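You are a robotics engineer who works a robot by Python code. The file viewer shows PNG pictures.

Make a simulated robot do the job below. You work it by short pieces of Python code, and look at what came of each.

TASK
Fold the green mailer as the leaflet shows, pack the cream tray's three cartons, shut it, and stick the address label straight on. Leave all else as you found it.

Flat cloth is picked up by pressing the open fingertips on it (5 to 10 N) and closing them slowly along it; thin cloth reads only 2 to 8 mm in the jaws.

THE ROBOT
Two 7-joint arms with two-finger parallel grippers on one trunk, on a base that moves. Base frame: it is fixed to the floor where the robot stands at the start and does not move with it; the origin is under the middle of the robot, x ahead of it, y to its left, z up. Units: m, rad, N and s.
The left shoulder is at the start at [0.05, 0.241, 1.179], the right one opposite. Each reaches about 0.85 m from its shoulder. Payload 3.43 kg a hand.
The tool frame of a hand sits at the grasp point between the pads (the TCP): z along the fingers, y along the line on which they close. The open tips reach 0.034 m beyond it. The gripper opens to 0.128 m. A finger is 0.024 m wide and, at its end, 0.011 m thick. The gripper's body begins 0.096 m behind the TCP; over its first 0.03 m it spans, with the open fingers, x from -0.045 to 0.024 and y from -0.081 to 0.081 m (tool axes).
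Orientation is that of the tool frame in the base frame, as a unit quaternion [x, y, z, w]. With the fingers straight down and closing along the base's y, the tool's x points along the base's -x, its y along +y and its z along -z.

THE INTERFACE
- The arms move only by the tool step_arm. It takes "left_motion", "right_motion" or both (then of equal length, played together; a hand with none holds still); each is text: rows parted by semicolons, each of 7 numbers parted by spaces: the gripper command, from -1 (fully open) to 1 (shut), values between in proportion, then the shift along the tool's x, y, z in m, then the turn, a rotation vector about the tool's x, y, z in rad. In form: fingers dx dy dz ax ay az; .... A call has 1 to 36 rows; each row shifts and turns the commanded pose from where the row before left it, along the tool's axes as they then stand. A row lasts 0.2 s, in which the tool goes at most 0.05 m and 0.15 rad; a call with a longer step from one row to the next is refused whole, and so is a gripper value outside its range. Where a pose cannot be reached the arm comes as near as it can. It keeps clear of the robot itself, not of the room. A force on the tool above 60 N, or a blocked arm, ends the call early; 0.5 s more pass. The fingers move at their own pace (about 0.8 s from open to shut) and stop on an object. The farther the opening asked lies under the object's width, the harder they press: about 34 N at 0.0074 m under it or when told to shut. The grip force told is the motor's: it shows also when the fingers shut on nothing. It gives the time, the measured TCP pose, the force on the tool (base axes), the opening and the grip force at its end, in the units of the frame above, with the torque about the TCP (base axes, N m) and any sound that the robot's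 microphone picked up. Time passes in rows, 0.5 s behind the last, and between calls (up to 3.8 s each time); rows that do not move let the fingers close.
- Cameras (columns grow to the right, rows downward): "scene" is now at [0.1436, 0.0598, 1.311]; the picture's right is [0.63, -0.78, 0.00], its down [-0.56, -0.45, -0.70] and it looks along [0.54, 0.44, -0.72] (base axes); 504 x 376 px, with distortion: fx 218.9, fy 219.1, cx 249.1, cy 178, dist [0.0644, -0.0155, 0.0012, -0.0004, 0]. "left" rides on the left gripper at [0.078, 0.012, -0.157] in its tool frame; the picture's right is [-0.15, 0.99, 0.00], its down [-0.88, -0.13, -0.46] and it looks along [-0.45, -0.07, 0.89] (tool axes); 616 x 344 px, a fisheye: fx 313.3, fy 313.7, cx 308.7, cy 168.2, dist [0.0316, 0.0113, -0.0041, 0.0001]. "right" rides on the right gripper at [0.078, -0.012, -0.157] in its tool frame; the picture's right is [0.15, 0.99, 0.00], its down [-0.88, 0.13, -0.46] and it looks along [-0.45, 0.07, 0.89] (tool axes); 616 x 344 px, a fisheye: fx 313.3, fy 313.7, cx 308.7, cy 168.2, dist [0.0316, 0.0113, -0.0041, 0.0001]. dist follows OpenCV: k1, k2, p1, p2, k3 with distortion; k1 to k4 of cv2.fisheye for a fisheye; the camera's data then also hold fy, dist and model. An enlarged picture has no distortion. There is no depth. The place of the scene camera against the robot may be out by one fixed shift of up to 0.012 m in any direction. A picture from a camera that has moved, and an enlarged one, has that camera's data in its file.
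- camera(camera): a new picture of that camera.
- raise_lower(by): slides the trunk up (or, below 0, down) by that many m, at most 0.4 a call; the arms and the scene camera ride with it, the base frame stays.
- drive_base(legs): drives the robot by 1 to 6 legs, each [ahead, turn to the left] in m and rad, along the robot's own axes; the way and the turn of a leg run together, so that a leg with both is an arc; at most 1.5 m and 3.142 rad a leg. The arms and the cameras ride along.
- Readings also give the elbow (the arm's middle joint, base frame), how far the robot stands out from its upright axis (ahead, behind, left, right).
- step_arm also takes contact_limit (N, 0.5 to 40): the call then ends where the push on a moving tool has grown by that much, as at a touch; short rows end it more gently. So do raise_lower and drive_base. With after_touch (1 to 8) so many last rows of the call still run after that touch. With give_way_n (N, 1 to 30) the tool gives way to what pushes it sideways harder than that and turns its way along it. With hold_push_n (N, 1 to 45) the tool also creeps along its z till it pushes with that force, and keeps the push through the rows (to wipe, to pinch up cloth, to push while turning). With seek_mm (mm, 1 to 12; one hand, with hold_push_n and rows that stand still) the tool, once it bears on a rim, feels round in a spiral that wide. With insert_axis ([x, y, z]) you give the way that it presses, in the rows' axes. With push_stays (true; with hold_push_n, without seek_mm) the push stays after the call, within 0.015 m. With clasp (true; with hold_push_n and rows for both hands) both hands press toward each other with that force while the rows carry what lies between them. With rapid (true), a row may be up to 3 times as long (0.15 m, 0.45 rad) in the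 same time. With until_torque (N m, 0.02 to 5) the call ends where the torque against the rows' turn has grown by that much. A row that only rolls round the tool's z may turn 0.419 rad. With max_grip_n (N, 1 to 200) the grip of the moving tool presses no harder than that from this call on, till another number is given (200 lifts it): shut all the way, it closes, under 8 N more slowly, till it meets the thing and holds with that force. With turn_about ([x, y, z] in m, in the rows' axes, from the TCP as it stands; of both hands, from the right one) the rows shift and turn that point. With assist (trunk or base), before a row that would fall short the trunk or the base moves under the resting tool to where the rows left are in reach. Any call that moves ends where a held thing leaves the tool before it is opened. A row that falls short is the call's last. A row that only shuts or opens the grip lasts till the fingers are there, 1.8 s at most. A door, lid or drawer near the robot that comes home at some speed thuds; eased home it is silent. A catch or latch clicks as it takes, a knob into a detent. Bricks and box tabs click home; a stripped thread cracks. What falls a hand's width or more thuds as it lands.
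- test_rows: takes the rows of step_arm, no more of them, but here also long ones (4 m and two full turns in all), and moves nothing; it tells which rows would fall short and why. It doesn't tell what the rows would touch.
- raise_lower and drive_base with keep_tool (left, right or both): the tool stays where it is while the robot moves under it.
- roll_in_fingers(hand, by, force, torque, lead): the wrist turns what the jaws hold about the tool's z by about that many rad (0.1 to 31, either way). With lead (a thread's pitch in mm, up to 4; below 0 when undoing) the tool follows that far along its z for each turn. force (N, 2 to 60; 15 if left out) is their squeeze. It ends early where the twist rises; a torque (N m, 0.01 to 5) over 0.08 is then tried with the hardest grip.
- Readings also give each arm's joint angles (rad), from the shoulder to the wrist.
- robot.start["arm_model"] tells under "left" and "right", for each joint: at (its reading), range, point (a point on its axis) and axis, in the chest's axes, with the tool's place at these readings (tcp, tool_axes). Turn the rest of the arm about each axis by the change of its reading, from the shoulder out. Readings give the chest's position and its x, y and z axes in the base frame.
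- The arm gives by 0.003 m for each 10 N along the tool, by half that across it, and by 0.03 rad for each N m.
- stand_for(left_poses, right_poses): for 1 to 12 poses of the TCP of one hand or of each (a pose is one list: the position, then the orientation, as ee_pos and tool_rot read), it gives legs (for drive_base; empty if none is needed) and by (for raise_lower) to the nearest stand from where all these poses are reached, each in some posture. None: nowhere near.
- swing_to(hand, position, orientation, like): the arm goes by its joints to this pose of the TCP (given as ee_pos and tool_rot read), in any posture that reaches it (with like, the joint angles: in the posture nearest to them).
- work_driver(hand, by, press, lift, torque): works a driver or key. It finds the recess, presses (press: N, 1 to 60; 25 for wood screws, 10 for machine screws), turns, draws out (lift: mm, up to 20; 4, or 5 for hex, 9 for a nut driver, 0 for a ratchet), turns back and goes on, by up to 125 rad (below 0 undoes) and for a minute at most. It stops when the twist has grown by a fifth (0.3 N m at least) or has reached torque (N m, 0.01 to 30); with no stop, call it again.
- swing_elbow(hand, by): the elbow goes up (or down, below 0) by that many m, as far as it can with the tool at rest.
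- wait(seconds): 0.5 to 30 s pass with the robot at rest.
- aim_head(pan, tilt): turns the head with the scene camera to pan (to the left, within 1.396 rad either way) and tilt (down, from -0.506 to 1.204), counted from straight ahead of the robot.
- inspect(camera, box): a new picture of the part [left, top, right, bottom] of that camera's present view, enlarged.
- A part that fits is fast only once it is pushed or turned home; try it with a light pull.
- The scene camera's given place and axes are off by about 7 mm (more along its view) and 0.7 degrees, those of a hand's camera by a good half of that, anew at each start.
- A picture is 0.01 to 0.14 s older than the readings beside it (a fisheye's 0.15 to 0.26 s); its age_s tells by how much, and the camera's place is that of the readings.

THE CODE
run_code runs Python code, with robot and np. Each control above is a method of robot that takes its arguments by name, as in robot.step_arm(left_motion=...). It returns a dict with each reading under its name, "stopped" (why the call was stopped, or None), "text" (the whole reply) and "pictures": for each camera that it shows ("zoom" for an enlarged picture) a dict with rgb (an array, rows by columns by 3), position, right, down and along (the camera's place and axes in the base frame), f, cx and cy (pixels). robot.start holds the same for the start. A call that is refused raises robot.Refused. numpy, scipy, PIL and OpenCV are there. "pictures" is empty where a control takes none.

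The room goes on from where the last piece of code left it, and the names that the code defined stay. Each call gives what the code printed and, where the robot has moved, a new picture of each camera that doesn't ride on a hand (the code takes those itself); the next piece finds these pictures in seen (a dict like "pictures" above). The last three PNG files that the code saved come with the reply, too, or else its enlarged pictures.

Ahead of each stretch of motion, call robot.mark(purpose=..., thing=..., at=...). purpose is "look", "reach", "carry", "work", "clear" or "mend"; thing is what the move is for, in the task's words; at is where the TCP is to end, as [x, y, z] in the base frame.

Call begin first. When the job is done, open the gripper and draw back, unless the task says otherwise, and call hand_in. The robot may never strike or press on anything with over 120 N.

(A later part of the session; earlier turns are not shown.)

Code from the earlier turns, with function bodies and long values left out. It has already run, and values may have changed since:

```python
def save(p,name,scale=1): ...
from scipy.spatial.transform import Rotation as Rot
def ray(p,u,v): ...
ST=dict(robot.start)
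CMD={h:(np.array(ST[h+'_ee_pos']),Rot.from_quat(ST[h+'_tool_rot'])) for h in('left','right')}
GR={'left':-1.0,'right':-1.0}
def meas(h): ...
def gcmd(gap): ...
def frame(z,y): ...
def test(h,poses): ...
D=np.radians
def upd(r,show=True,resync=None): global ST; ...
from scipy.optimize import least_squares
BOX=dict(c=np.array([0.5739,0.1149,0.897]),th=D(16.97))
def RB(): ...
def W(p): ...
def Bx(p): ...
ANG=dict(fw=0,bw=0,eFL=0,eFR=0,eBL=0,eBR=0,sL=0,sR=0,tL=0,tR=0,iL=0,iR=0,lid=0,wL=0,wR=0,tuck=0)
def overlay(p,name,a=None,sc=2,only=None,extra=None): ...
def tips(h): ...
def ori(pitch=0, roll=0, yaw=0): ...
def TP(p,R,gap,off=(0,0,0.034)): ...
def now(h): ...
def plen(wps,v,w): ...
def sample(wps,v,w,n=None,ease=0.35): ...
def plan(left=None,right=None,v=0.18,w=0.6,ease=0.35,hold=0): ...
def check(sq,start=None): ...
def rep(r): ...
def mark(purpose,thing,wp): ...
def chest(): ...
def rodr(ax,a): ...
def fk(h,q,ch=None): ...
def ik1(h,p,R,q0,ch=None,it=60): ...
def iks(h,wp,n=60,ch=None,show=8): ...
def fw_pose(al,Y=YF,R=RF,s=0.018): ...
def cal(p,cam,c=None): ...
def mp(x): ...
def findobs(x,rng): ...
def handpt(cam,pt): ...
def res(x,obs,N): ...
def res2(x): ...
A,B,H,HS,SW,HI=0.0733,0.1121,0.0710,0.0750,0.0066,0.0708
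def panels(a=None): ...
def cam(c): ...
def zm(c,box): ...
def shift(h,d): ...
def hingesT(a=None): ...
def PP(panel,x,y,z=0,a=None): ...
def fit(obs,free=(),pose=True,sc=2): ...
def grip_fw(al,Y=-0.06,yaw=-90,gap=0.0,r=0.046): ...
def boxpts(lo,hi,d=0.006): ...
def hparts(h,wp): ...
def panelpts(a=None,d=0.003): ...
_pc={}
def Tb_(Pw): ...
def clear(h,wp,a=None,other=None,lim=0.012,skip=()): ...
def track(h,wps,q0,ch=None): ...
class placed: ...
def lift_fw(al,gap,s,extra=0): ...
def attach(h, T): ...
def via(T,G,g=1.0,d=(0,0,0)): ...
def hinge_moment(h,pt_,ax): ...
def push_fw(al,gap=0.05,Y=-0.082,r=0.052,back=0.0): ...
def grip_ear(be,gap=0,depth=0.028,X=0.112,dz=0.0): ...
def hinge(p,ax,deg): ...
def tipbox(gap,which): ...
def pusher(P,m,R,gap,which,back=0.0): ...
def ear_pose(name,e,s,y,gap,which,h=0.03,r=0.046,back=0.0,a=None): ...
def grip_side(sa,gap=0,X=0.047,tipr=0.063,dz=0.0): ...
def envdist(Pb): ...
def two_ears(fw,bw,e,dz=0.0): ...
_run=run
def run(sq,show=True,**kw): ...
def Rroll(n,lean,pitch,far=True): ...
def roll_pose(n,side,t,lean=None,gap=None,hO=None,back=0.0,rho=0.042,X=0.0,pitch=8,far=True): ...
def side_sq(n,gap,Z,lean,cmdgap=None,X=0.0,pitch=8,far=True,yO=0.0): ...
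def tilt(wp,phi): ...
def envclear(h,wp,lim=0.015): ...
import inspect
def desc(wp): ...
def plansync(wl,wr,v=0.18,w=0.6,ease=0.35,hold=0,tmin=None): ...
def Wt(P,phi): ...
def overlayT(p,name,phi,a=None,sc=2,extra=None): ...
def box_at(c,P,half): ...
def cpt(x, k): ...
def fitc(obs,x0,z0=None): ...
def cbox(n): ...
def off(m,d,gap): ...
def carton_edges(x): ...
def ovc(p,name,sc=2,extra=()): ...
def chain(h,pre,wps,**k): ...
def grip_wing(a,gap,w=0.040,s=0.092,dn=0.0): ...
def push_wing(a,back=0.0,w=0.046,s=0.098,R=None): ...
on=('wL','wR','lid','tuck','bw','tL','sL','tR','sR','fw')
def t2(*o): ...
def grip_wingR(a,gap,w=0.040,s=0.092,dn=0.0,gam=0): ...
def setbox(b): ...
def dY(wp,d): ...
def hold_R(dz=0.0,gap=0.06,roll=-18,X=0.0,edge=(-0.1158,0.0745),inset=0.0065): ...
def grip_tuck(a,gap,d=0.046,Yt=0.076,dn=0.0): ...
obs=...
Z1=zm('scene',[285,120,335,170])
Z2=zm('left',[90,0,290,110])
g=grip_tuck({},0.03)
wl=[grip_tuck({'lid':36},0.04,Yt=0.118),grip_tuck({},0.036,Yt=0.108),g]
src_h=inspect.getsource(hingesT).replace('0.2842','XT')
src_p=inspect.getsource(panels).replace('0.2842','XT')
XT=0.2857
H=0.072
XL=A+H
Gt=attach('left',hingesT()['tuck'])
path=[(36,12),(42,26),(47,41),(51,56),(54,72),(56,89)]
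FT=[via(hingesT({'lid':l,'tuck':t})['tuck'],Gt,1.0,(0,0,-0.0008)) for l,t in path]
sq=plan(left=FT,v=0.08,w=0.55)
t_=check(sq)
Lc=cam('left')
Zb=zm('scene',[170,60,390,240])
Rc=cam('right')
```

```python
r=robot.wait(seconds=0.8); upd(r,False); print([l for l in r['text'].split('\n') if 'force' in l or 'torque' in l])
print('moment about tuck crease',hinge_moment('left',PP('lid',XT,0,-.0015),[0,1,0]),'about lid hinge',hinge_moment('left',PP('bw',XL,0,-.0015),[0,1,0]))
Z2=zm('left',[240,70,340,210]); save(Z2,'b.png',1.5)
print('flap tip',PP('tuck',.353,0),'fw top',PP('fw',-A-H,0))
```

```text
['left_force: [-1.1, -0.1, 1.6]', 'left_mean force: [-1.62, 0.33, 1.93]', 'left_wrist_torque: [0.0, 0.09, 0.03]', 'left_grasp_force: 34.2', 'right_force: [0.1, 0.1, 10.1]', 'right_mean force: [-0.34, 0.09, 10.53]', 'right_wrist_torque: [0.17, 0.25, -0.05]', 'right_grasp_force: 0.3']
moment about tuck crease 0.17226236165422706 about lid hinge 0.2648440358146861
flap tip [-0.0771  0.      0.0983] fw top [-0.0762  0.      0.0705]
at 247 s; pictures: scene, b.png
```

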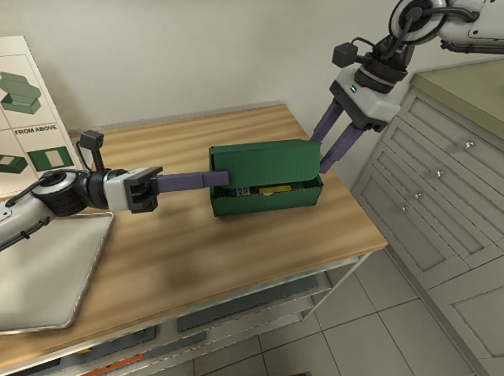

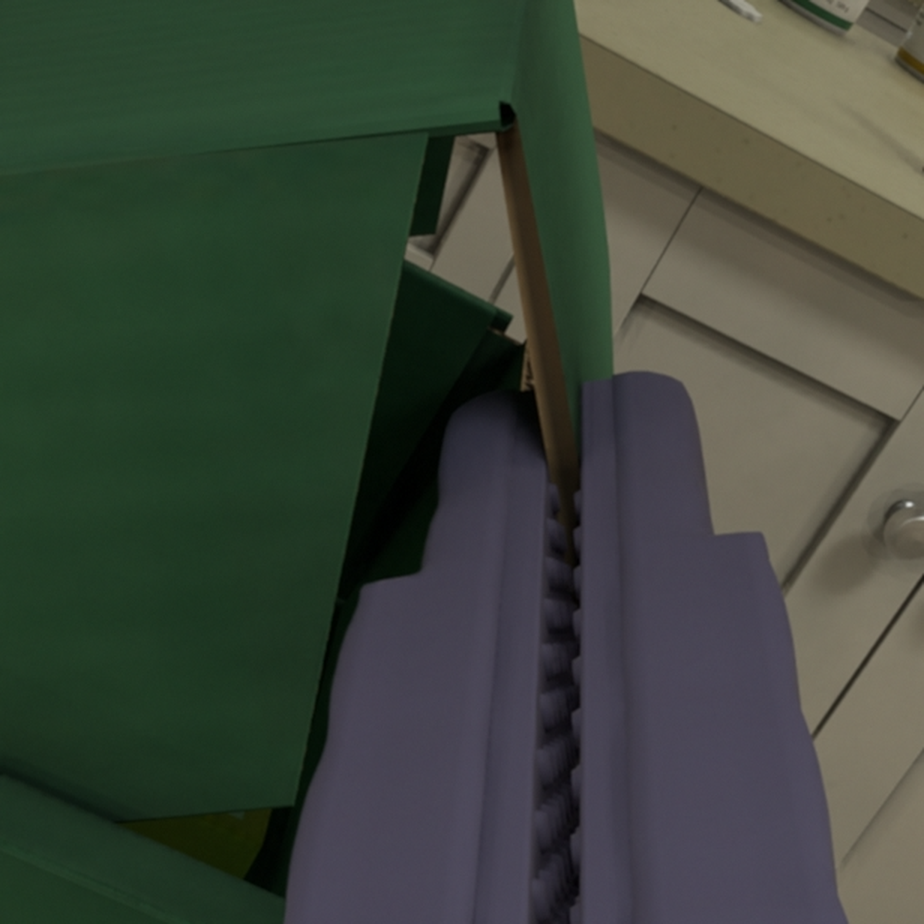

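```python
def pinch(a,dB=0.042,dA=0.052,back=0.0,tl=15,Yt=0.058,extra=0.0,rot=0.0):
    T=hingesT(a); PB=(T['tuck']@[XT+dB,Yt,-0.003,1])[:3]; PA=(T['lid']@[XT-dA,Yt,-0.003,1])[:3]
    y=PB-PA; gap=np.linalg.norm(y); y/=gap
    y=Rot.from_rotvec([0,D(rot),0]).apply(y); gap+=extra; mid=PA+y*gap/2
    z0=np.array([0,-1.,0]); x0=np.cross(y,z0); z=z0*np.cos(D(tl))-x0*np.sin(D(tl)); x=np.cross(y,z)
    tcp=mid+0.0105*x-0.033*z+back*x0
    return (W(tcp),RB()*Rot.from_matrix(np.stack([x,y,z],1)),gcmd(gap))
def gT(l,t,gap=None,dy=0.0):
    q=via(hingesT({'lid':l,'tuck':t})['tuck'],Gt,1.0,(0,dy,-0.0008))
    if gap is None: return q
    return (q[0]+q[1].apply([0,(gap-0.003)/2-0.0015,0]),q[1],gcmd(gap))
aP={'lid':37,'tuck':46}
preP=pinch(aP,back=0.012,Yt=0.120)
s1=plan(left=[gT(49,78),gT(42,66)],v=0.08,w=0.55)['left']
s1+=[gT(41.5,65,0.014),gT(41,64,0.014,0.003)]
wl=[gT(41,64,0.014,0.025),gT(41,64,0.018,0.042),preP]
sq={'left':chain('left',s1,wl,v=0.09,w=0.6)}
print(len(sq['left']),check(sq))
for q in sq['left'][len(s1)-3:]: print(desc(q)[:30],'gap %.3f'%((1-q[2])*.064),clear('left',q,{'lid':40,'tuck':60},lim=0.012),clear('left',q,aP,lim=0.012))
for l,t in((38,46),(42,65),(48,85),(54,100),(62,103),(70,103)):
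    q=pinch({'lid':l,'tuck':t}); print(l,t,desc(q),clear('left',q,{'lid':l,'tuck':t},lim=0.02,skip=('lid','tuck')),'tip',PP('tuck',.353,0,-.003,{'lid':l,'tuck':t}))
```

```text
21 every row is in reach
tip [-0.0595  0.0758  0.1639]  gap 0.000 ['f+-tuck 1', 'f--tuck 8'] []
tip [-0.0599  0.0757  0.1697]  gap 0.014 ['f+-tuck 2', 'f--tuck 9'] ['f+-tuck 3']
tip [-0.0592  0.0787  0.1717]  gap 0.014 ['f+-tuck 4', 'f--tuck 8'] ['f+-tuck 0']
tip [-0.0591  0.0857  0.1717]  gap 0.014 ['f+-tuck 4', 'f--tuck 8'] ['f+-tuck 1']
tip [-0.0592  0.1007  0.1717]  gap 0.014 ['f+-tuck 6', 'f--tuck 9'] ['f+-tuck 3']
tip [-0.0597  0.1173  0.1735]  gap 0.018 [] []
tip [-0.0586  0.1217  0.175 ]  gap 0.027 [] []
tip [-0.0558  0.1247  0.1765]  gap 0.036 [] []
tip [-0.0511  0.1265  0.178 ]  gap 0.046 [] []
tip [-0.044   0.1268  0.1797]  gap 0.056 [] []
tip [-0.0341  0.1256  0.1816]  gap 0.065 [] []
tip [-0.021   0.1228  0.1836]  gap 0.075 [] []
tip [-0.0057  0.1187  0.1856]  gap 0.084 [] []
tip [0.0026 0.1163 0.1866] z [ gap 0.088 [] []
38 46 tip [-0.0061  0.0543  0.1754] z [-0.143  -0.9659 -0.2157] y [-0.8334 -0.      0.5527] gap 0.0878 ['f--wL 11'] tip [-0.0731  0.      0.1949]
42 65 tip [-0.014   0.0543  0.1631] z [-0.094  -0.9659 -0.2411] y [-0.9317 -0.      0.3633] gap 0.0811 ['f--wL 10'] tip [-0.0798  0.      0.162 ]
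48 85 tip [-0.0211  0.0543  0.1471] z [-0.0311 -0.9659 -0.2569] y [-0.9927  0.      0.1203] gap 0.0717 ['f--wL 10'] tip [-0.077  0.     0.125]
54 100 tip [-0.0253  0.0543  0.1331] z [ 0.0227 -0.9659 -0.2578] y [-0.9961 -0.     -0.0878] gap 0.0632 ['f+-wL 19', 'f--wL 9'] tip [-0.0677  0.      0.0982]
62 103 tip [-0.0322  0.0543  0.118 ] z [ 0.0634 -0.9659 -0.2509] y [-0.9696  0.     -0.2448] gap 0.0614 ['f+-wL 18', 'f--wL 9'] tip [-0.0669  0.      0.0767]
70 103 tip [-0.0377  0.0543  0.1025] z [ 0.0977 -0.9659 -0.2397] y [-0.926   0.     -0.3774] gap 0.0614 ['f+-fw 8', 'f+-eFL 19', 'f+-sL 16', 'f+-tL 17', 'f+-iL 17', 'f+-wL 18', 'f--wL 9'] tip [-0.0664  0.      0.0568]
at 247 s; pictures: scene
```

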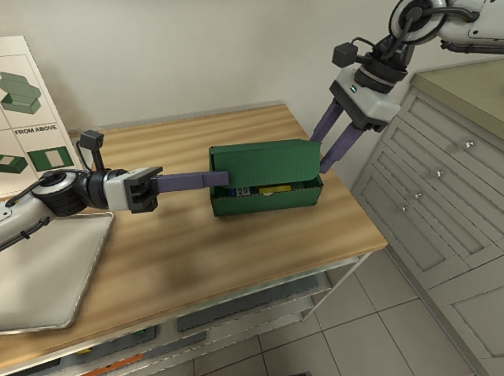

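```python
mark('reach','lid and tuck flap of the green mailer',preP)
r=run(sq); ANG.update(aP)
Lc=cam('left'); overlay(Lc,'l.png',only=on,extra=tips('left')); Zb=zm('scene',[170,60,390,240]); overlay(Zb,'a.png',only=on); Rc=cam('right'); overlay(Rc,'r.png',only=on)
```

```text
t 251.7 stopped: None ["left joints allow a turn about the tool's z of: [2.443, -4.363]"]
  left tip [0.0039 0.1167 0.1879] err [0.0013 0.0005 0.0011] 0.007 F [0.4 1.  0.4] T [-0.01 -0.01  0.03] gap 0.0879 grip 0.0 q [1.225, 0.756, -1.192, 1.37, -0.532, 1.194, -0.771]
  right tip [-0.0007 -0.1199  0.07  ] err [-0.0008 -0.0001  0.0046] 0.010 F [-1.4 -1.1 10.3] T [ 0.16  0.15 -0.02] gap 0.0597 grip 0.1 q [1.895, 0.853, -1.943, 1.613, -1.105, 1.236, -0.927]
  chest [0.1717, 0.0378, 1.1808]
at 252 s; pictures: scene, l.png, a.png, r.png
```

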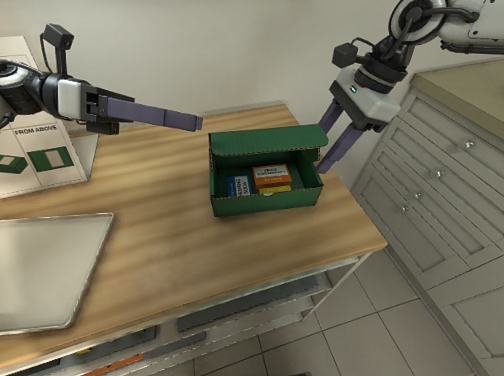

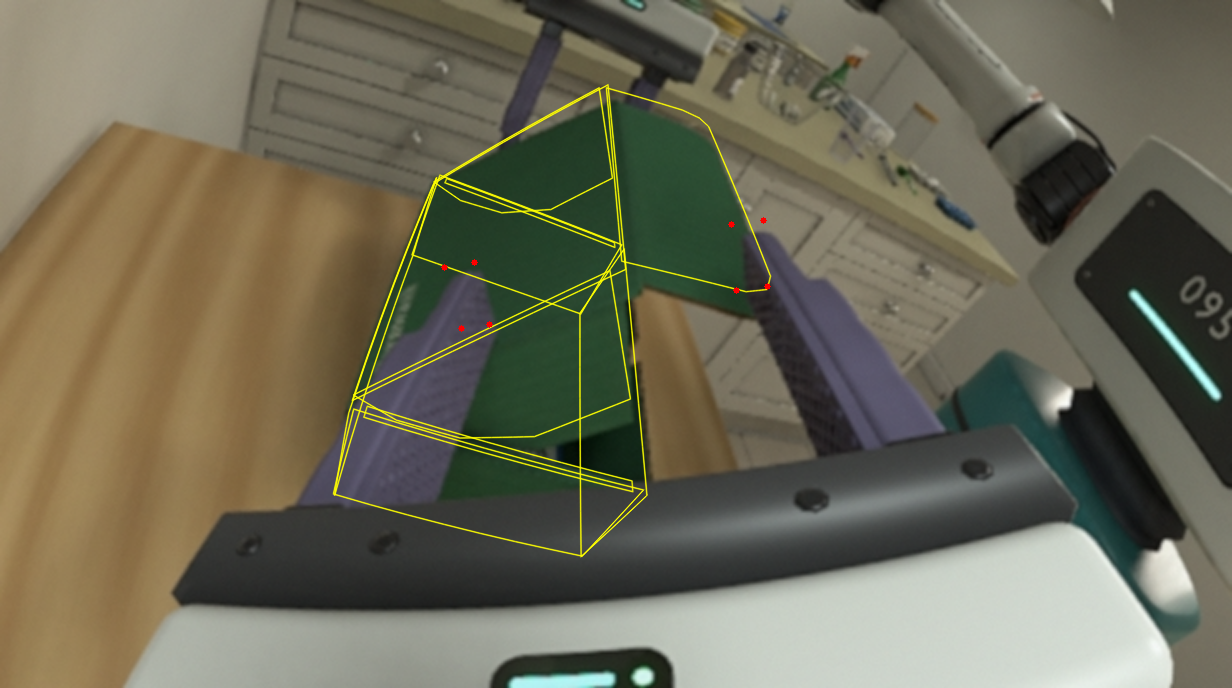

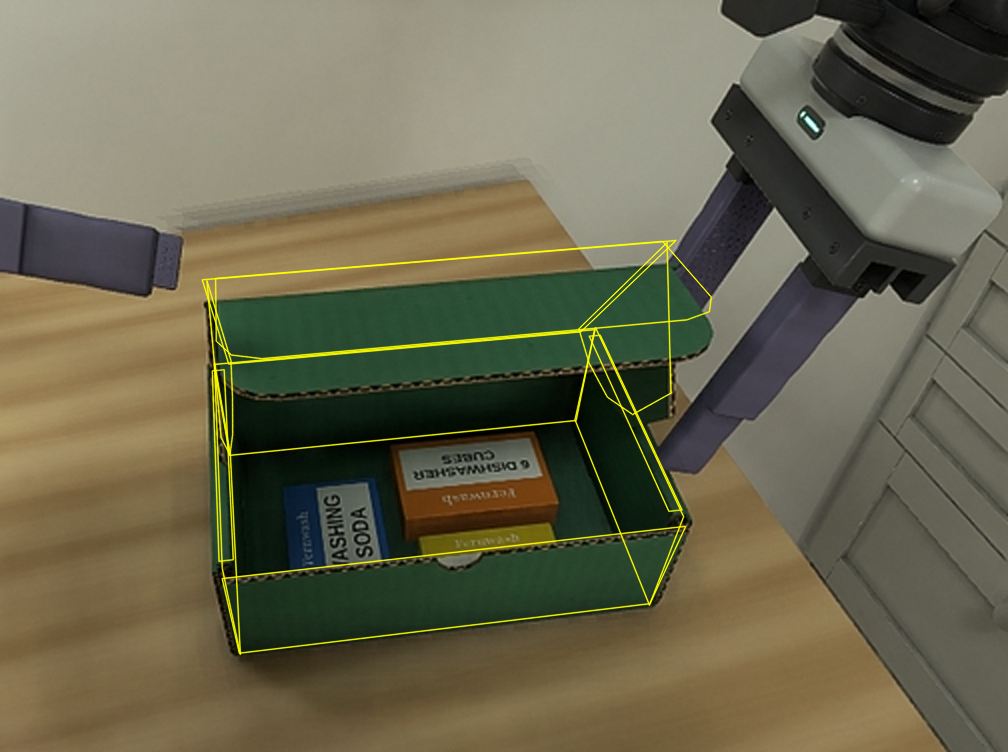

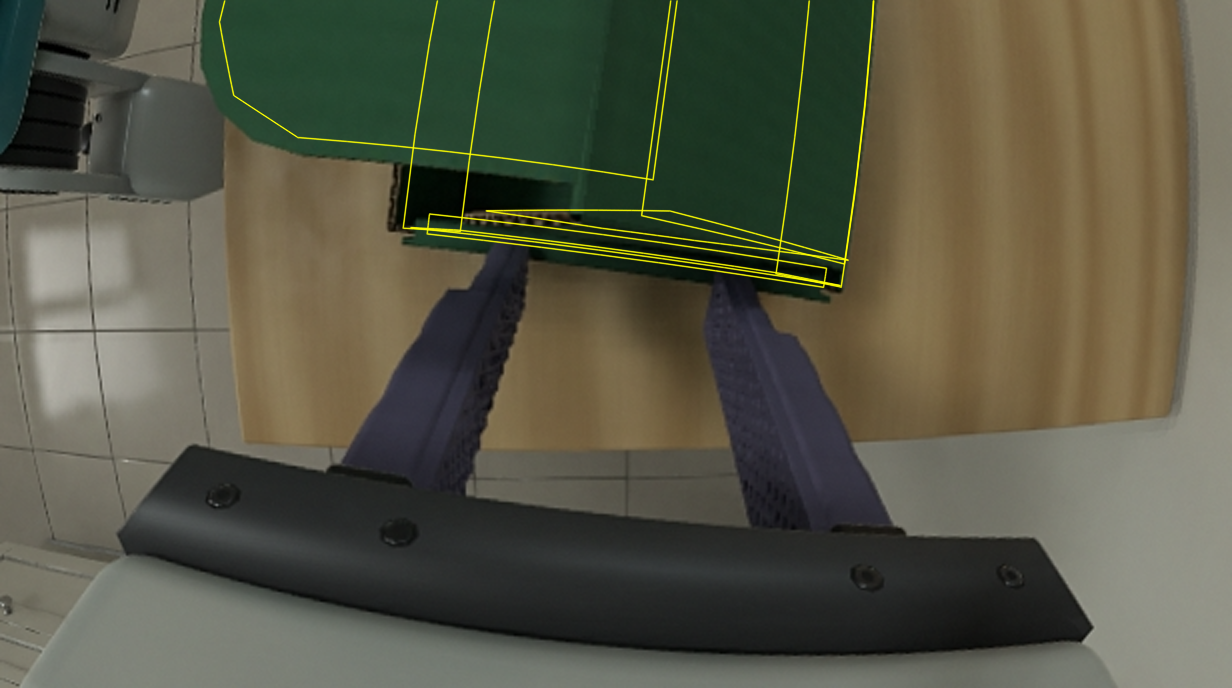

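```python
obs=[(Zb,'lid',(XT,-.1035),(679,269)),(Zb,'lid',(XT,.1035),(206,303)),(Zb,'tuck',((.353,.07),(.353,-.07)),(450,386)),(Zb,'wR',(.2554,-.1662),(670,417)),(Rc,'lid',(XT,-.1035),(577,213))]
ANG.update(lid=42,tuck=46)
fit(obs,free=('lid','tuck'),pose=False)
l0,t0=ANG['lid'],ANG['tuck']
path=[(l0+1,58),(l0+2,70),(l0+4,82),(l0+7,93),(l0+11,101),(57,104)]
wl=[pinch({},back=0.009,Yt=0.085),pinch({},back=0.002)]+[pinch({'lid':l,'tuck':t}) for l,t in path]
sq=plan(left=wl,v=0.07,w=0.3); t_=check(sq); print(len(sq['left']),t_,[round((1-q[2])*.064,4) for q in sq['left']]); assert 'every row' in t_
```

```text
box [0.6725 0.1072 0.8828] 17.21 {'lid': 41.9, 'tuck': 46.1} res [1.1 2.7 0.  1.4 0.5]
18 every row is in reach [0.0878, 0.0878, 0.0878, 0.0877, 0.0877, 0.0868, 0.0847, 0.0822, 0.0796, 0.0769, 0.0743, 0.0716, 0.069, 0.0665, 0.0643, 0.0623, 0.0613, 0.0607]
at 252 s; pictures: scene
```

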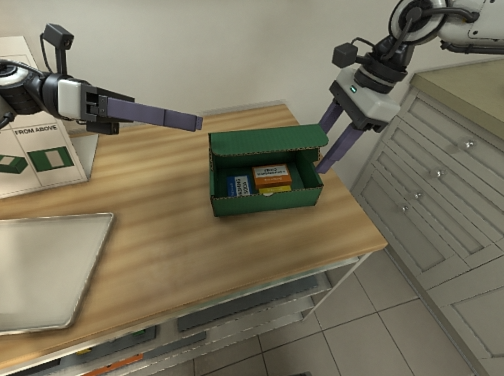

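```python
mark('work','tuck flap of the green mailer',wl[-1])
sq['left']+=[sq['left'][-1]]
r=run(sq); ANG.update(lid=57,tuck=104)
Lc=cam('left'); Lz=zm('left',[200,60,440,260]); overlay(Lz,'l.png',only=on,extra=tips('left')); Zb=zm('scene',[170,60,390,240]); overlay(Zb,'a.png',only=on); Rc=cam('right'); overlay(Rc,'r.png',only=on)
```

```text
t 256.3 stopped: None ["left joints allow a turn about the tool's z of: [1.92, -5.585]"]
  left tip [-0.0299  0.0553  0.1282] err [-0.0023  0.0011  0.0008] 0.011 F [-3.9 -0.3  1.1] T [-0.02  0.14 -0.1 ] gap 0.0753 grip 1.8 q [1.009, 0.796, -1.141, 1.745, -0.833, 0.75, -1.347]
  right tip [-0.0003 -0.1199  0.0699] err [-0.0005 -0.0002  0.0045] 0.012 F [0.4 0.2 9.7] T [ 0.17  0.05 -0.1 ] gap 0.0597 grip 0.1 q [1.899, 0.855, -1.943, 1.614, -1.107, 1.236, -0.923]
  chest [0.1719, 0.0362, 1.1792]
at 257 s; pictures: scene, l.png, a.png, r.png
```

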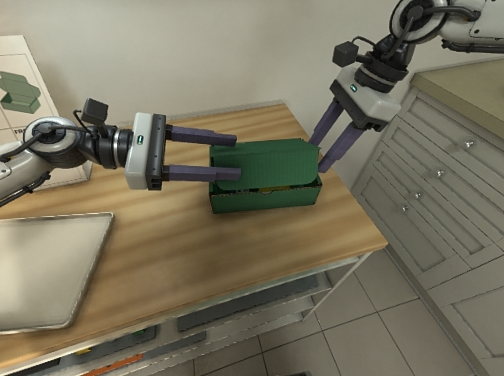

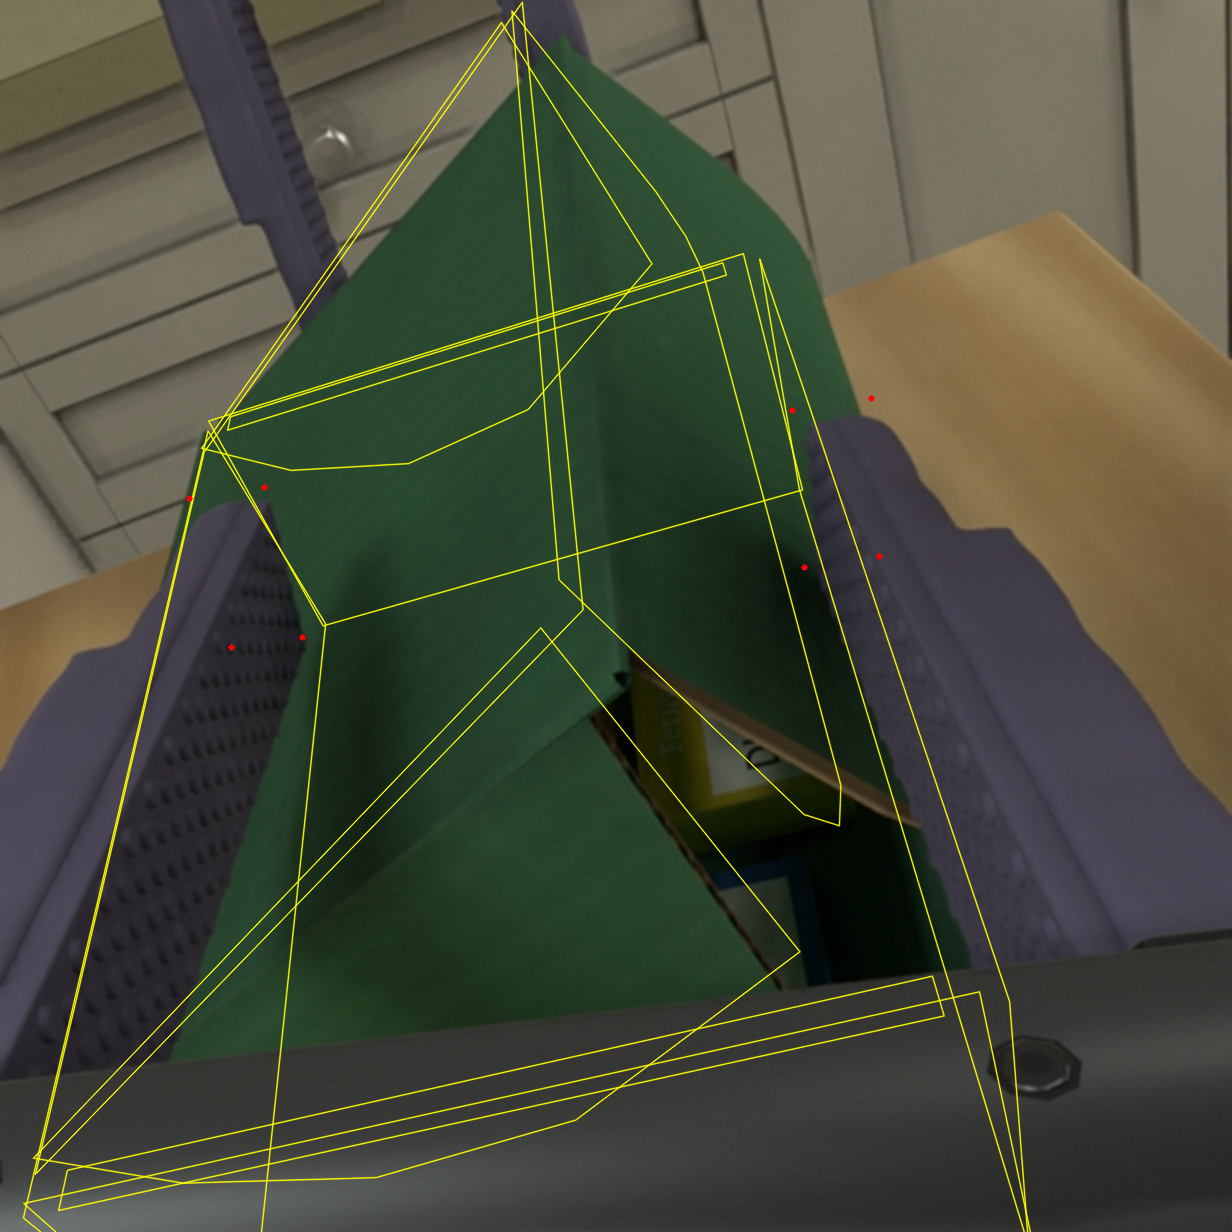

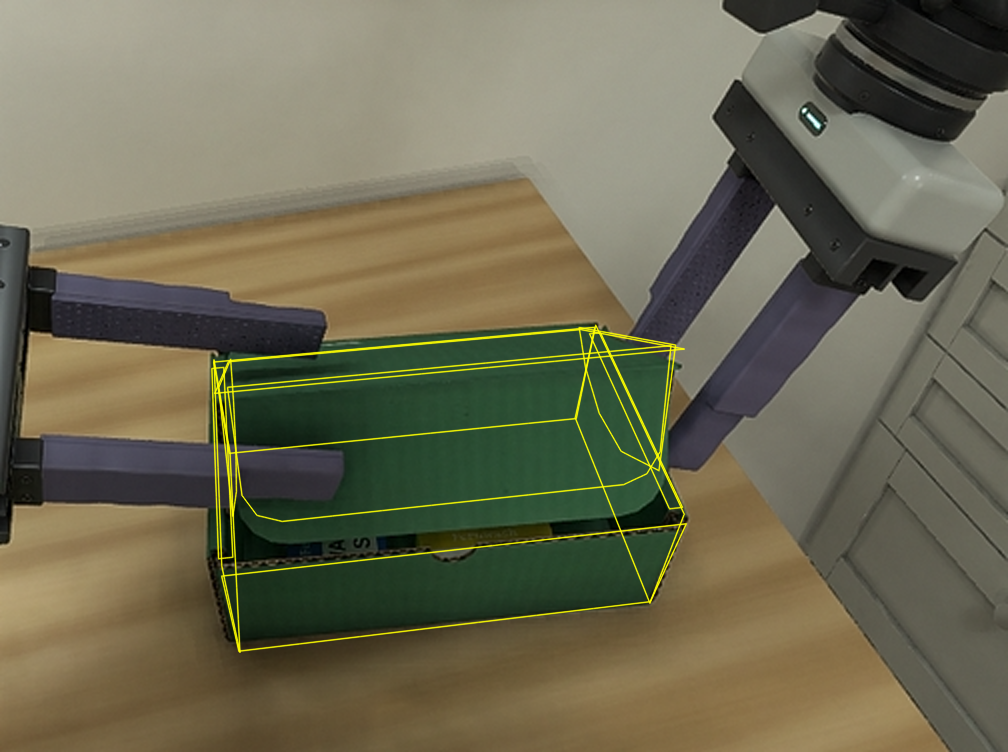

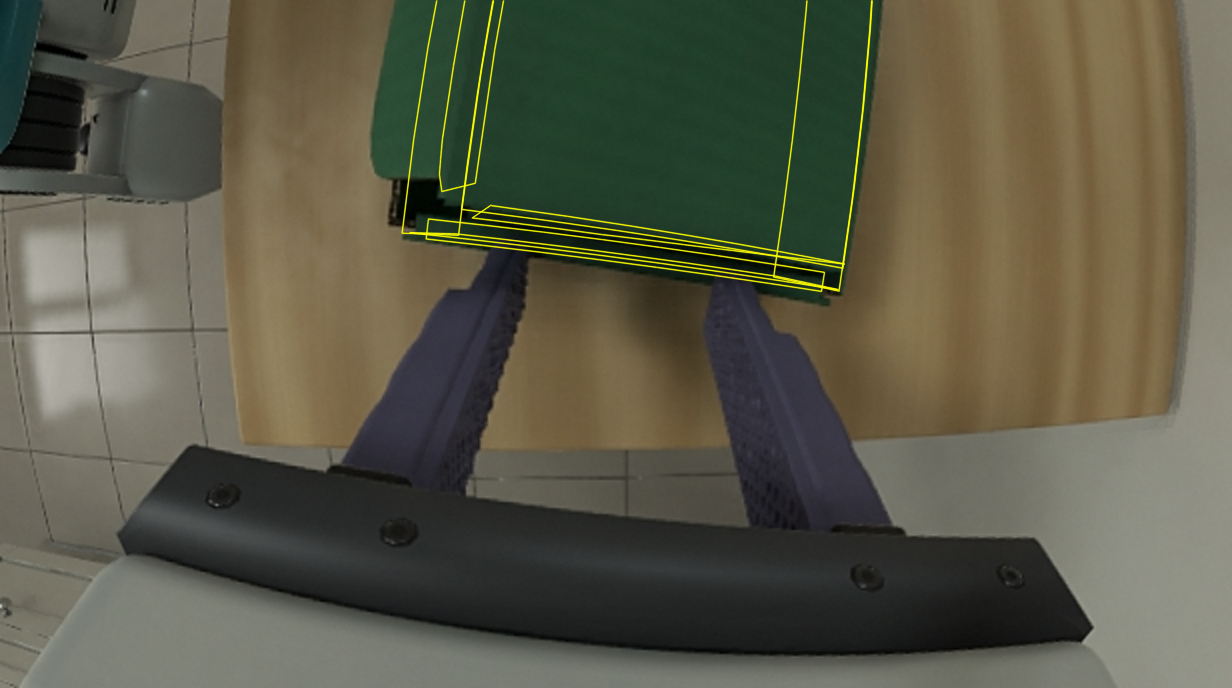

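```python
print('GR gap',(1-GR['left'])*.064); print(r['text'])
r=robot.wait(seconds=0.5); upd(r,False); rep(r)
```

```text
GR gap 0.06074946257672309
time_s: 256.3
left_ee_pos: [0.6167, 0.1823, 1.0194]
left_tool_rot: [0.603, -0.51, 0.528, 0.311]
left_force: [-3.6, -1.4, 1.1]
left_wrist_torque: [-0.06, 0.13, -0.1]
left_finger_gap: 0.0753
left_grasp_force: 1.8
left_joint angles: [1.009, 0.796, -1.141, 1.745, -0.833, 0.75, -1.347]
left_elbow: [0.2775, 0.541, 1.061]
right_ee_pos: [0.7107, -0.0178, 0.9849]
right_tool_rot: [0.587, 0.793, 0.098, -0.128]
right_force: [0.3, 0.3, 9.7]
right_wrist_torque: [0.15, 0.1, -0.1]
right_finger_gap: 0.0597
right_grasp_force: 0.1
right_joint angles: [1.899, 0.855, -1.943, 1.614, -1.107, 1.236, -0.923]
right_elbow: [0.5551, -0.33, 1.2439]
left joints allow a turn about the tool's z of: [1.92, -5.585]
trunk travel left (down, up): [-0.352, 0.049]
robot x, y, heading: [0.1737, 0.0384, 0.295]
stands out: [0.563, 0.28, 0.522, 0.533]
chest position: [0.1719, 0.0362, 1.1792]
chest axes: [[0.9564, 0.2921, 0.0012], [-0.2921, 0.9564, -0.0003], [-0.0013, 0.0, 1.0]]
head pan, tilt: [-0.122, 0.848]
t 257.1 stopped: None []
  left tip [-0.0293  0.0547  0.1298] err [-0.0017  0.0004  0.0024] 0.011 F [-1.9  0.8  1.9] T [-0.05  0.07 -0.1 ] gap 0.0607 grip 2.1 q [1.009, 0.796, -1.141, 1.745, -0.834, 0.749, -1.349]
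  right tip [-0.0001 -0.12    0.0698] err [-0.0004 -0.0002  0.0045] 0.013 F [-0.3 -1.5  9.8] T [ 0.13 -0.09 -0.08] gap 0.0597 grip 0.0 q [1.901, 0.857, -1.944, 1.62, -1.11, 1.23, -0.922]
  chest [0.1719, 0.0362, 1.1792]
at 257 s; pictures: scene
```

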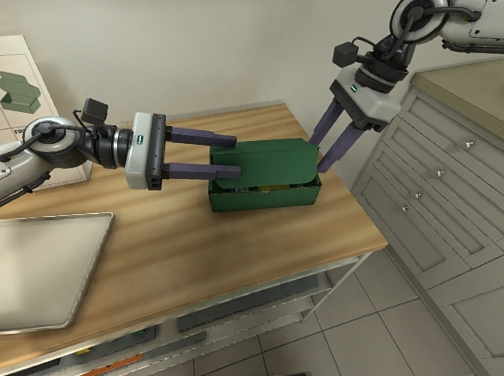

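```python
Lz=zm('left',[200,60,440,260]); Zb=zm('scene',[195,120,345,232]); Rz=zm('right',[160,0,460,170])
save(Lz,'l.png',2); save(Zb,'a.png',2); save(Rz,'r.png',2)
```

```text
at 257 s; pictures: l.png, a.png, r.png
```

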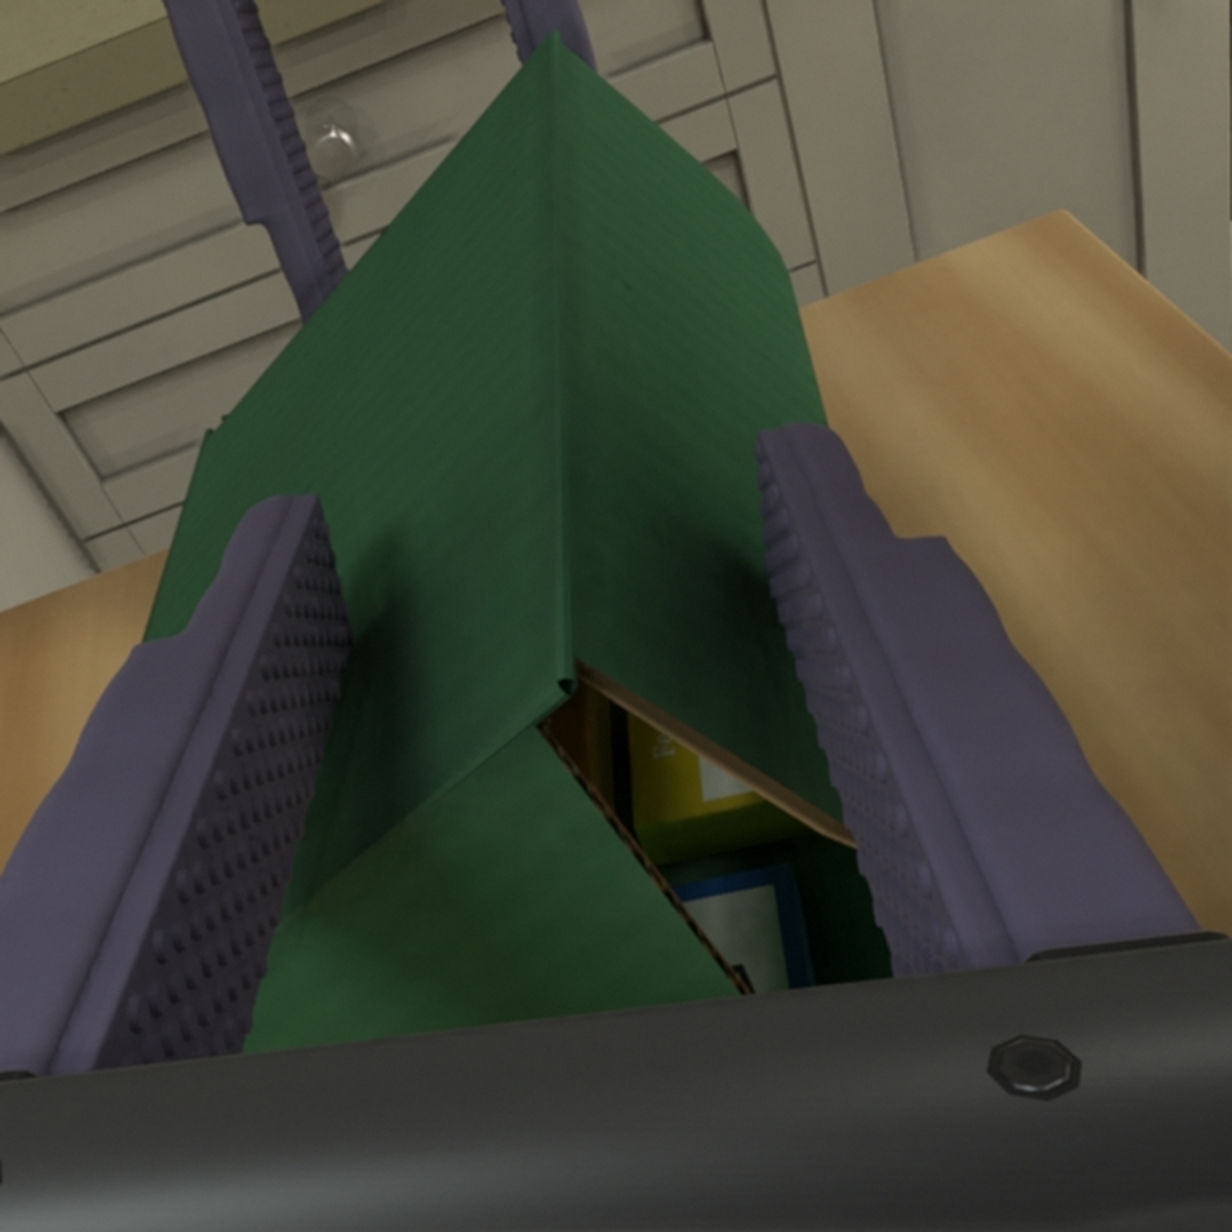

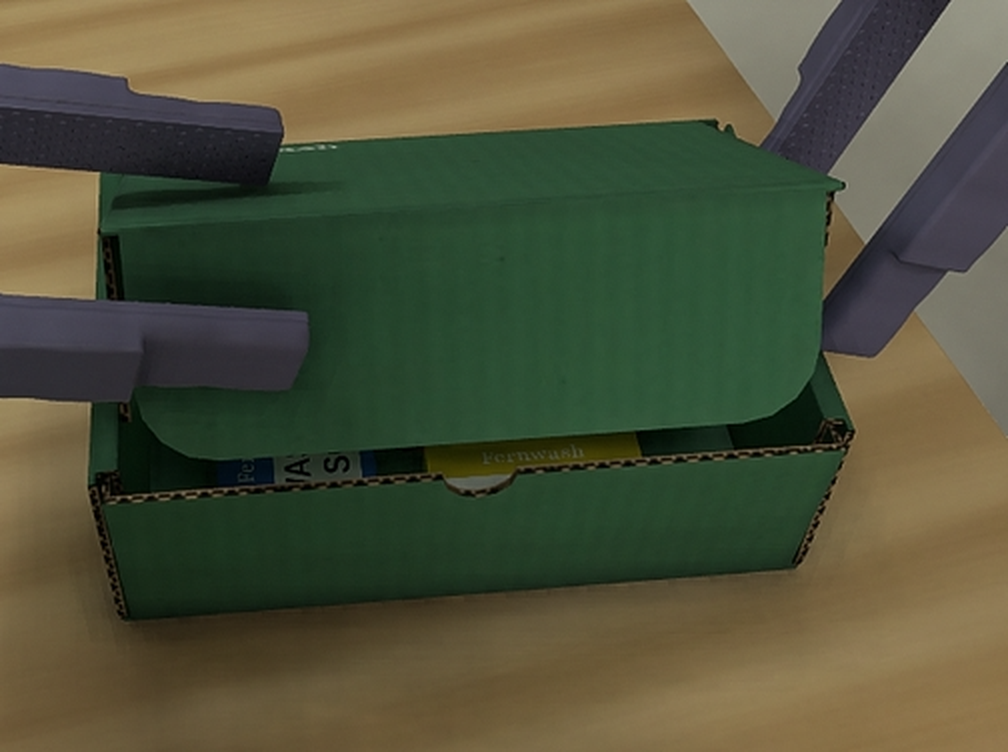

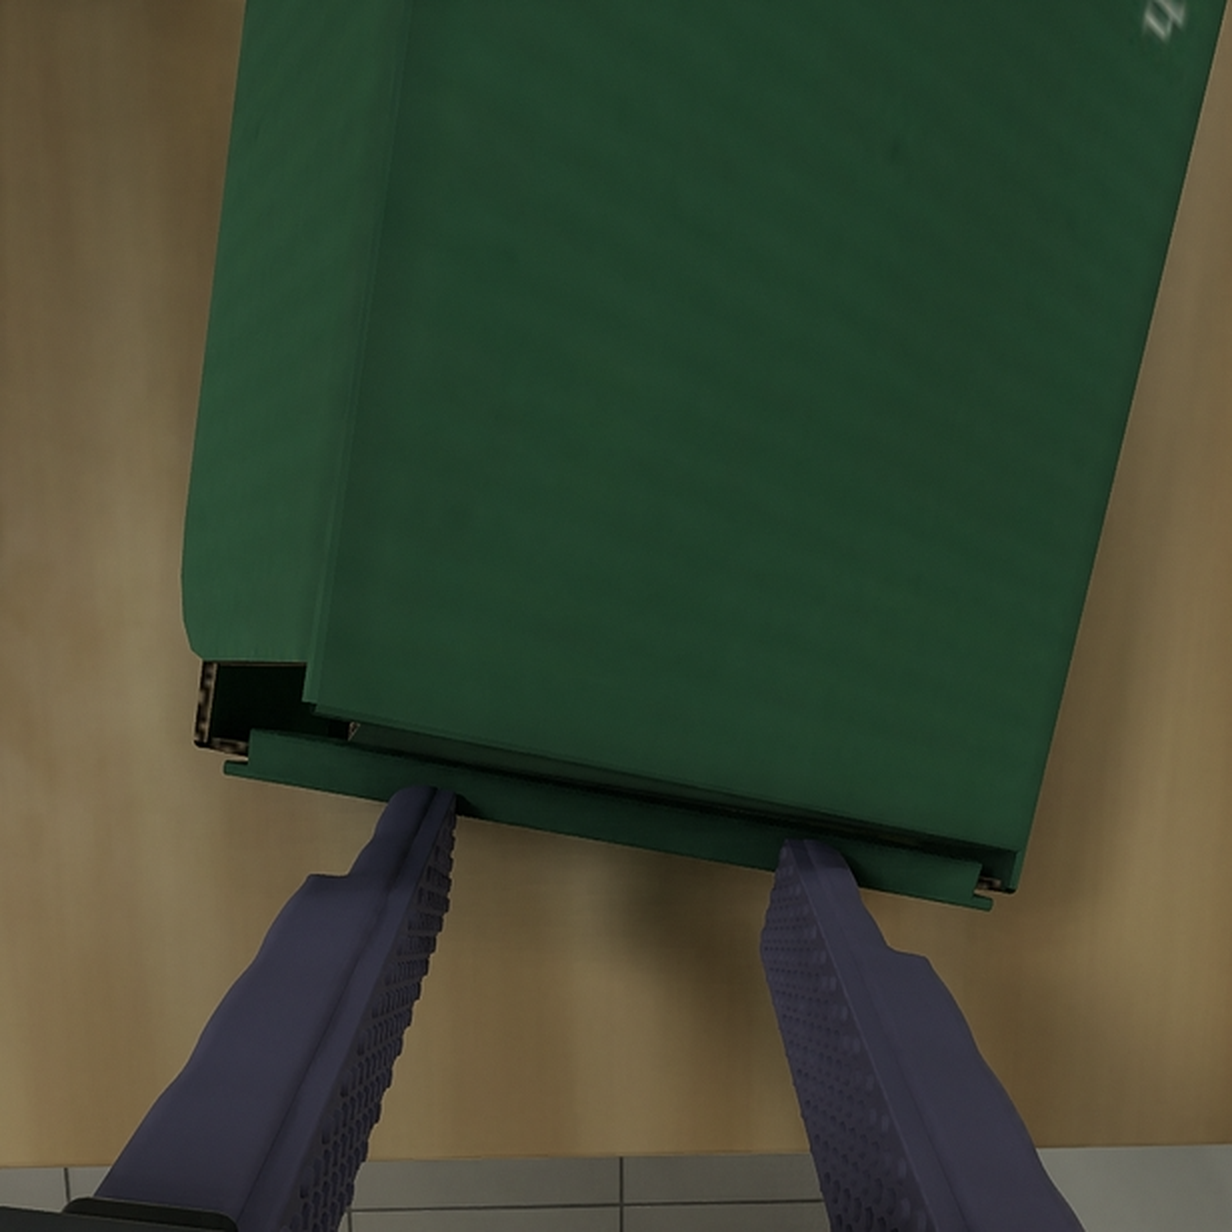

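```python
BOX3={'c':BOX['c'].copy(),'th':BOX['th']}
ANG.update(lid=61,tuck=91,fw=85.5)
def fit2(obs,free=(),pose=True,sc=2):
    def setx(x):
        if pose: BOX['c'][:2]=x[:2]; BOX['th']=x[2]
        for k,v in zip(free,x[3:]): ANG[k]=float(v)
    def f(x):
        setx(x); T=hingesT(); r=[]
        for p,n,xyz,uv in obs:
            o,d=ray(p,(uv[0]+.5)/sc-.5,(uv[1]+.5)/sc-.5)
            if isinstance(xyz[0],tuple):
                P0,P1=[W((T[n]@np.array([*q,1]))[:3]) for q in xyz]; m=np.cross(P1-P0,d); r+=[(P0-o)@m/np.linalg.norm(m)*1000,0,0]
            else: r+=list(np.cross(W((T[n]@np.array([*xyz,1]))[:3])-o,d)*1000)
        return np.array(r)
    x0=np.r_[BOX['c'][:2],BOX['th'],[ANG[k] for k in free]]
    s=least_squares(f,x0,x_scale=np.r_[.001,.001,.01,np.ones(len(free))],loss='soft_l1',f_scale=1); r=f(s.x)
    print('box',BOX['c'],'%.2f'%np.degrees(BOX['th']),{k:round(ANG[k],1) for k in free},'res mm',np.round(np.linalg.norm(r.reshape(-1,3),axis=1),1))
m_=-0.0015
obs=[(Zb,'fw',(-A-H,B,m_),(104,501)),(Zb,'fw',(-A-H,-B,m_),(846,441)),(Zb,'fw',(-A,B,-.003),(128,619)),(Zb,'fw',(-A,-B,-.003),(795,568)),
 (Zb,'lid',(XT,.103,m_),(101,232)),(Zb,'lid',(XT,-.103,m_),(843,186)),(Zb,'tuck',((.353,.07,-.003),(.353,-.07,-.003)),(480,443)),(Zb,'sR',(.0726,-B-HS,m_),(729,130)),
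 (Lz,'lid',(XT,.103,m_),(566,686)),(Lz,'lid',(XT,-.103,m_),(555,38)),(Lz,'tuck',((XT+.005,.0975,m_),(.3375,.0975,m_)),(826,826)),(Lz,'tuck',((.353,.07,-.003),(.353,-.07,-.003)),(812,352)),
 (Rz,'lid',(XT,-.103,m_),(312,706)),(Rz,'sR',(-.0726,-B-HS,m_),(224,767)),(Rz,'sR',(.0726,-B-HS,m_),(992,904)),(Rz,'fw',(-A-H,-B,m_),(201,742)),(Rz,'bw',(XL,-B,m_),(1010,888)),(Rz,'tuck',((.353,.07,-.003),(.353,-.07,-.003)),(214,300))]
fit2(obs,free=('lid','tuck','fw','bw'))
print('flap tip',PP('tuck',.353,0,-.003),'fw top inner',PP('fw',-A-H,0,0),'hinge',PP('bw',XL,0,m_))
def contacts():
    p,R=meas('left'); g=ST['left_finger_gap']/2; T=hingesT(); out={}
    for n,s,pan in(('A',-1,'lid'),('B',1,'tuck')):
        P=Bx(p+R.apply([-0.0105,s*g,0.033])); q=(np.linalg.inv(T[pan])@np.r_[P,1])[:3]; out[n]=(abs(q[0]-XT),q[1],-q[2]-0.003); 
    return out
print({k:np.round(v,4) for k,v in contacts().items()})
overlay(Zb,'a.png',only=on)
```

```text
box [0.6774 0.1085 0.8828] 14.15 {'lid': 61.5, 'tuck': 88.9, 'fw': 86.6, 'bw': 87.5} res mm [1.9 2.  1.7 2.4 1.  1.6 1.2 2.3 2.3 1.6 0.1 0.9 0.5 2.2 0.9 2.  2.7 0.3]
flap tip [-0.0809  0.      0.0866] fw top inner [-0.0761  0.      0.0705] hinge [0.0764 0.     0.0704]
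{'A': array([0.0417, 0.058 , 0.0029]), 'B': array([0.0352, 0.0553, 0.0021])}
at 257 s; pictures: a.png
```

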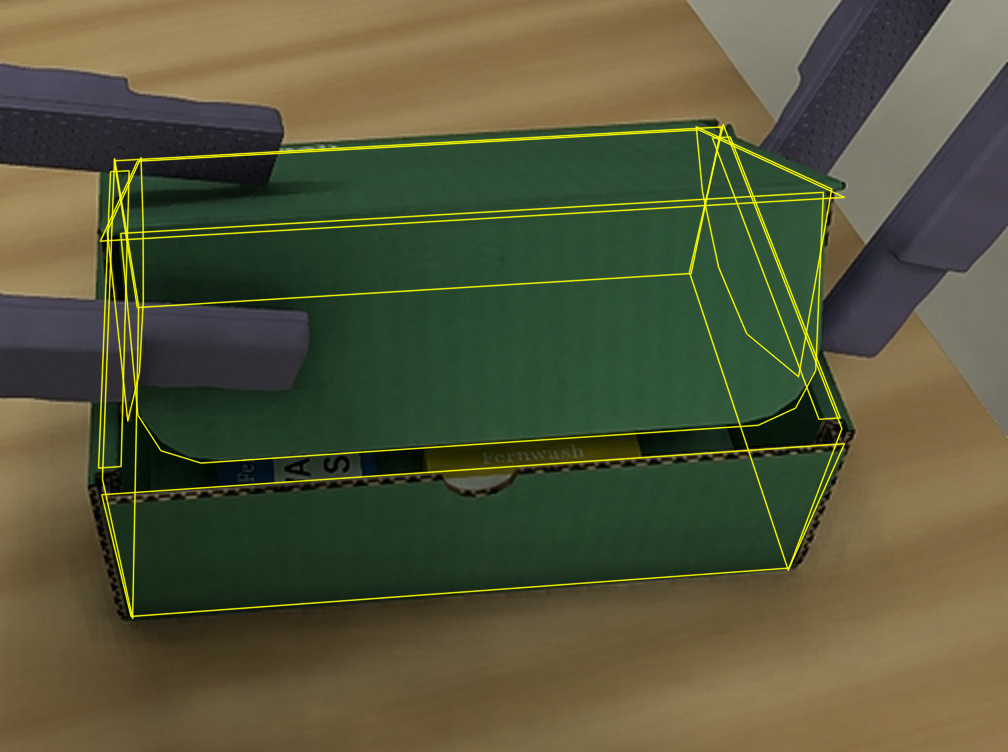

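```python
def pinch(a,dB=0.042,dA=0.052,back=0.0,tl=15,Yt=0.0565,extra=0.0,rot=0.0,e=0.002):
    T=hingesT(a); PB=(T['tuck']@[XT+dB,Yt,-0.003-e,1])[:3]; PA=(T['lid']@[XT-dA,Yt,-0.003-e,1])[:3]
    y=PB-PA; gap=np.linalg.norm(y); y/=gap
    y=Rot.from_rotvec([0,D(rot),0]).apply(y); gap+=extra; mid=PA+y*gap/2
    z0=np.array([0,-1.,0]); x0=np.cross(y,z0); z=z0*np.cos(D(tl))-x0*np.sin(D(tl)); x=np.cross(y,z)
    tcp=mid+0.0105*x-0.033*z+back*x0
    return (W(tcp),RB()*Rot.from_matrix(np.stack([x,y,z],1)),gcmd(gap))
q0=pinch({},dB=0.0352,dA=0.0417); mL=meas('left'); print(desc(q0)); print(desc((mL[0],mL[1],gcmd(0.0607)))); print(desc(now('left')))
stp=[(62.3,94,.0348,.0412),(63.2,99,.0344,.0407),(64.2,104,.034,.0402)]
Q=[pinch({'lid':l,'tuck':t},dB=b_,dA=a_) for l,t,b_,a_ in stp]
for (l,t,_,_),q in zip(stp,Q): print(desc(q),PP('tuck',.353,0,-.003,{'lid':l,'tuck':t}),clear('left',q,{'lid':l,'tuck':t},lim=0.015,skip=('lid','tuck')))
```

```text
tip [-0.0375  0.0528  0.1293] z [ 0.0409 -0.9659 -0.2556] y [-0.9875  0.     -0.1578] gap 0.0600
tip [-0.0372  0.053   0.1298] z [ 0.087  -0.9649 -0.2477] y [-0.9848 -0.0458 -0.1675] gap 0.0607
tip [-0.0352  0.0527  0.1271] z [ 0.0944 -0.9623 -0.2552] y [-0.9847 -0.0526 -0.1659] gap 0.0607
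tip [-0.0375  0.0528  0.127 ] z [ 0.0543 -0.9659 -0.2531] y [-0.9778 -0.     -0.2096] gap 0.0571 [-0.076   0.      0.0813] ['f--wL 12']
tip [-0.0376  0.0528  0.1247] z [ 0.0676 -0.9659 -0.2498] y [-0.9653  0.     -0.2611] gap 0.0543 [-0.0708  0.      0.0765] ['f--wL 11']
tip [-0.0376  0.0528  0.1224] z [ 0.081  -0.9659 -0.2458] y [-0.9497  0.     -0.3131] gap 0.0514 [-0.0653  0.      0.0722] ['f--wL 11']
at 257 s; pictures: none, as the robot has not moved
```

```python
ofs=CMD['left'][0]-mL[0]; print(RB().inv().apply(ofs))
hp3=shift('right',[0,0.0003,-0.004])
mark('work','tuck flap of the green mailer',Q[-1])
r=_run({'right':[hp3]},False)
seq=[]; cur=now('left')
for q,g in zip(Q,(0.0573,0.0539,0.0505)):
    seq.append((cur[0],cur[1],gcmd(g))); cur=(q[0]+ofs,q[1],gcmd(g)); seq.append(cur)
seq+=[cur]*2
r=_run({'left':seq})
Lz=zm('left',[200,60,440,260]); Zb=zm('scene',[195,120,345,232]); Rz=zm('right',[160,0,460,170])
ANG.update(lid=64.2,tuck=104)
overlay(Zb,'a.png',only=on); overlay(Rz,'r.png',only=on); save(Lz,'l.png',1.5)
```

```text
[ 0.0017 -0.0003 -0.0024]
t 260.4 stopped: stopped in row 6 (left hand): the held thing left the tool; the commanded pose is now the measured one ["left joints allow a turn about the tool's z of: [1.745, -5.585]", 'stopped in row 6 (left hand): the held thing left the tool; the commanded pose is now the measured one']
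  left tip [-0.0381  0.053   0.1238] err [0. 0. 0.] 0.000 F [-1.6  0.6  2.1] T [-0.07  0.05 -0.06] gap 0.0516 grip 3.2 q [0.99, 0.775, -1.114, 1.712, -0.834, 0.803, -1.456]
  right tip [ 0.0025 -0.1184  0.0723] err [0.0006 0.0005 0.0108] 0.027 F [ 2.1 -0.6  3.3] T [-0.    0.02 -0.07] gap 0.0596 grip 0.1 q [1.895, 0.864, -1.937, 1.621, -1.112, 1.227, -0.923]
  chest [0.1719, 0.0387, 1.1777]
at 261 s; pictures: scene, a.png, r.png, l.png
```

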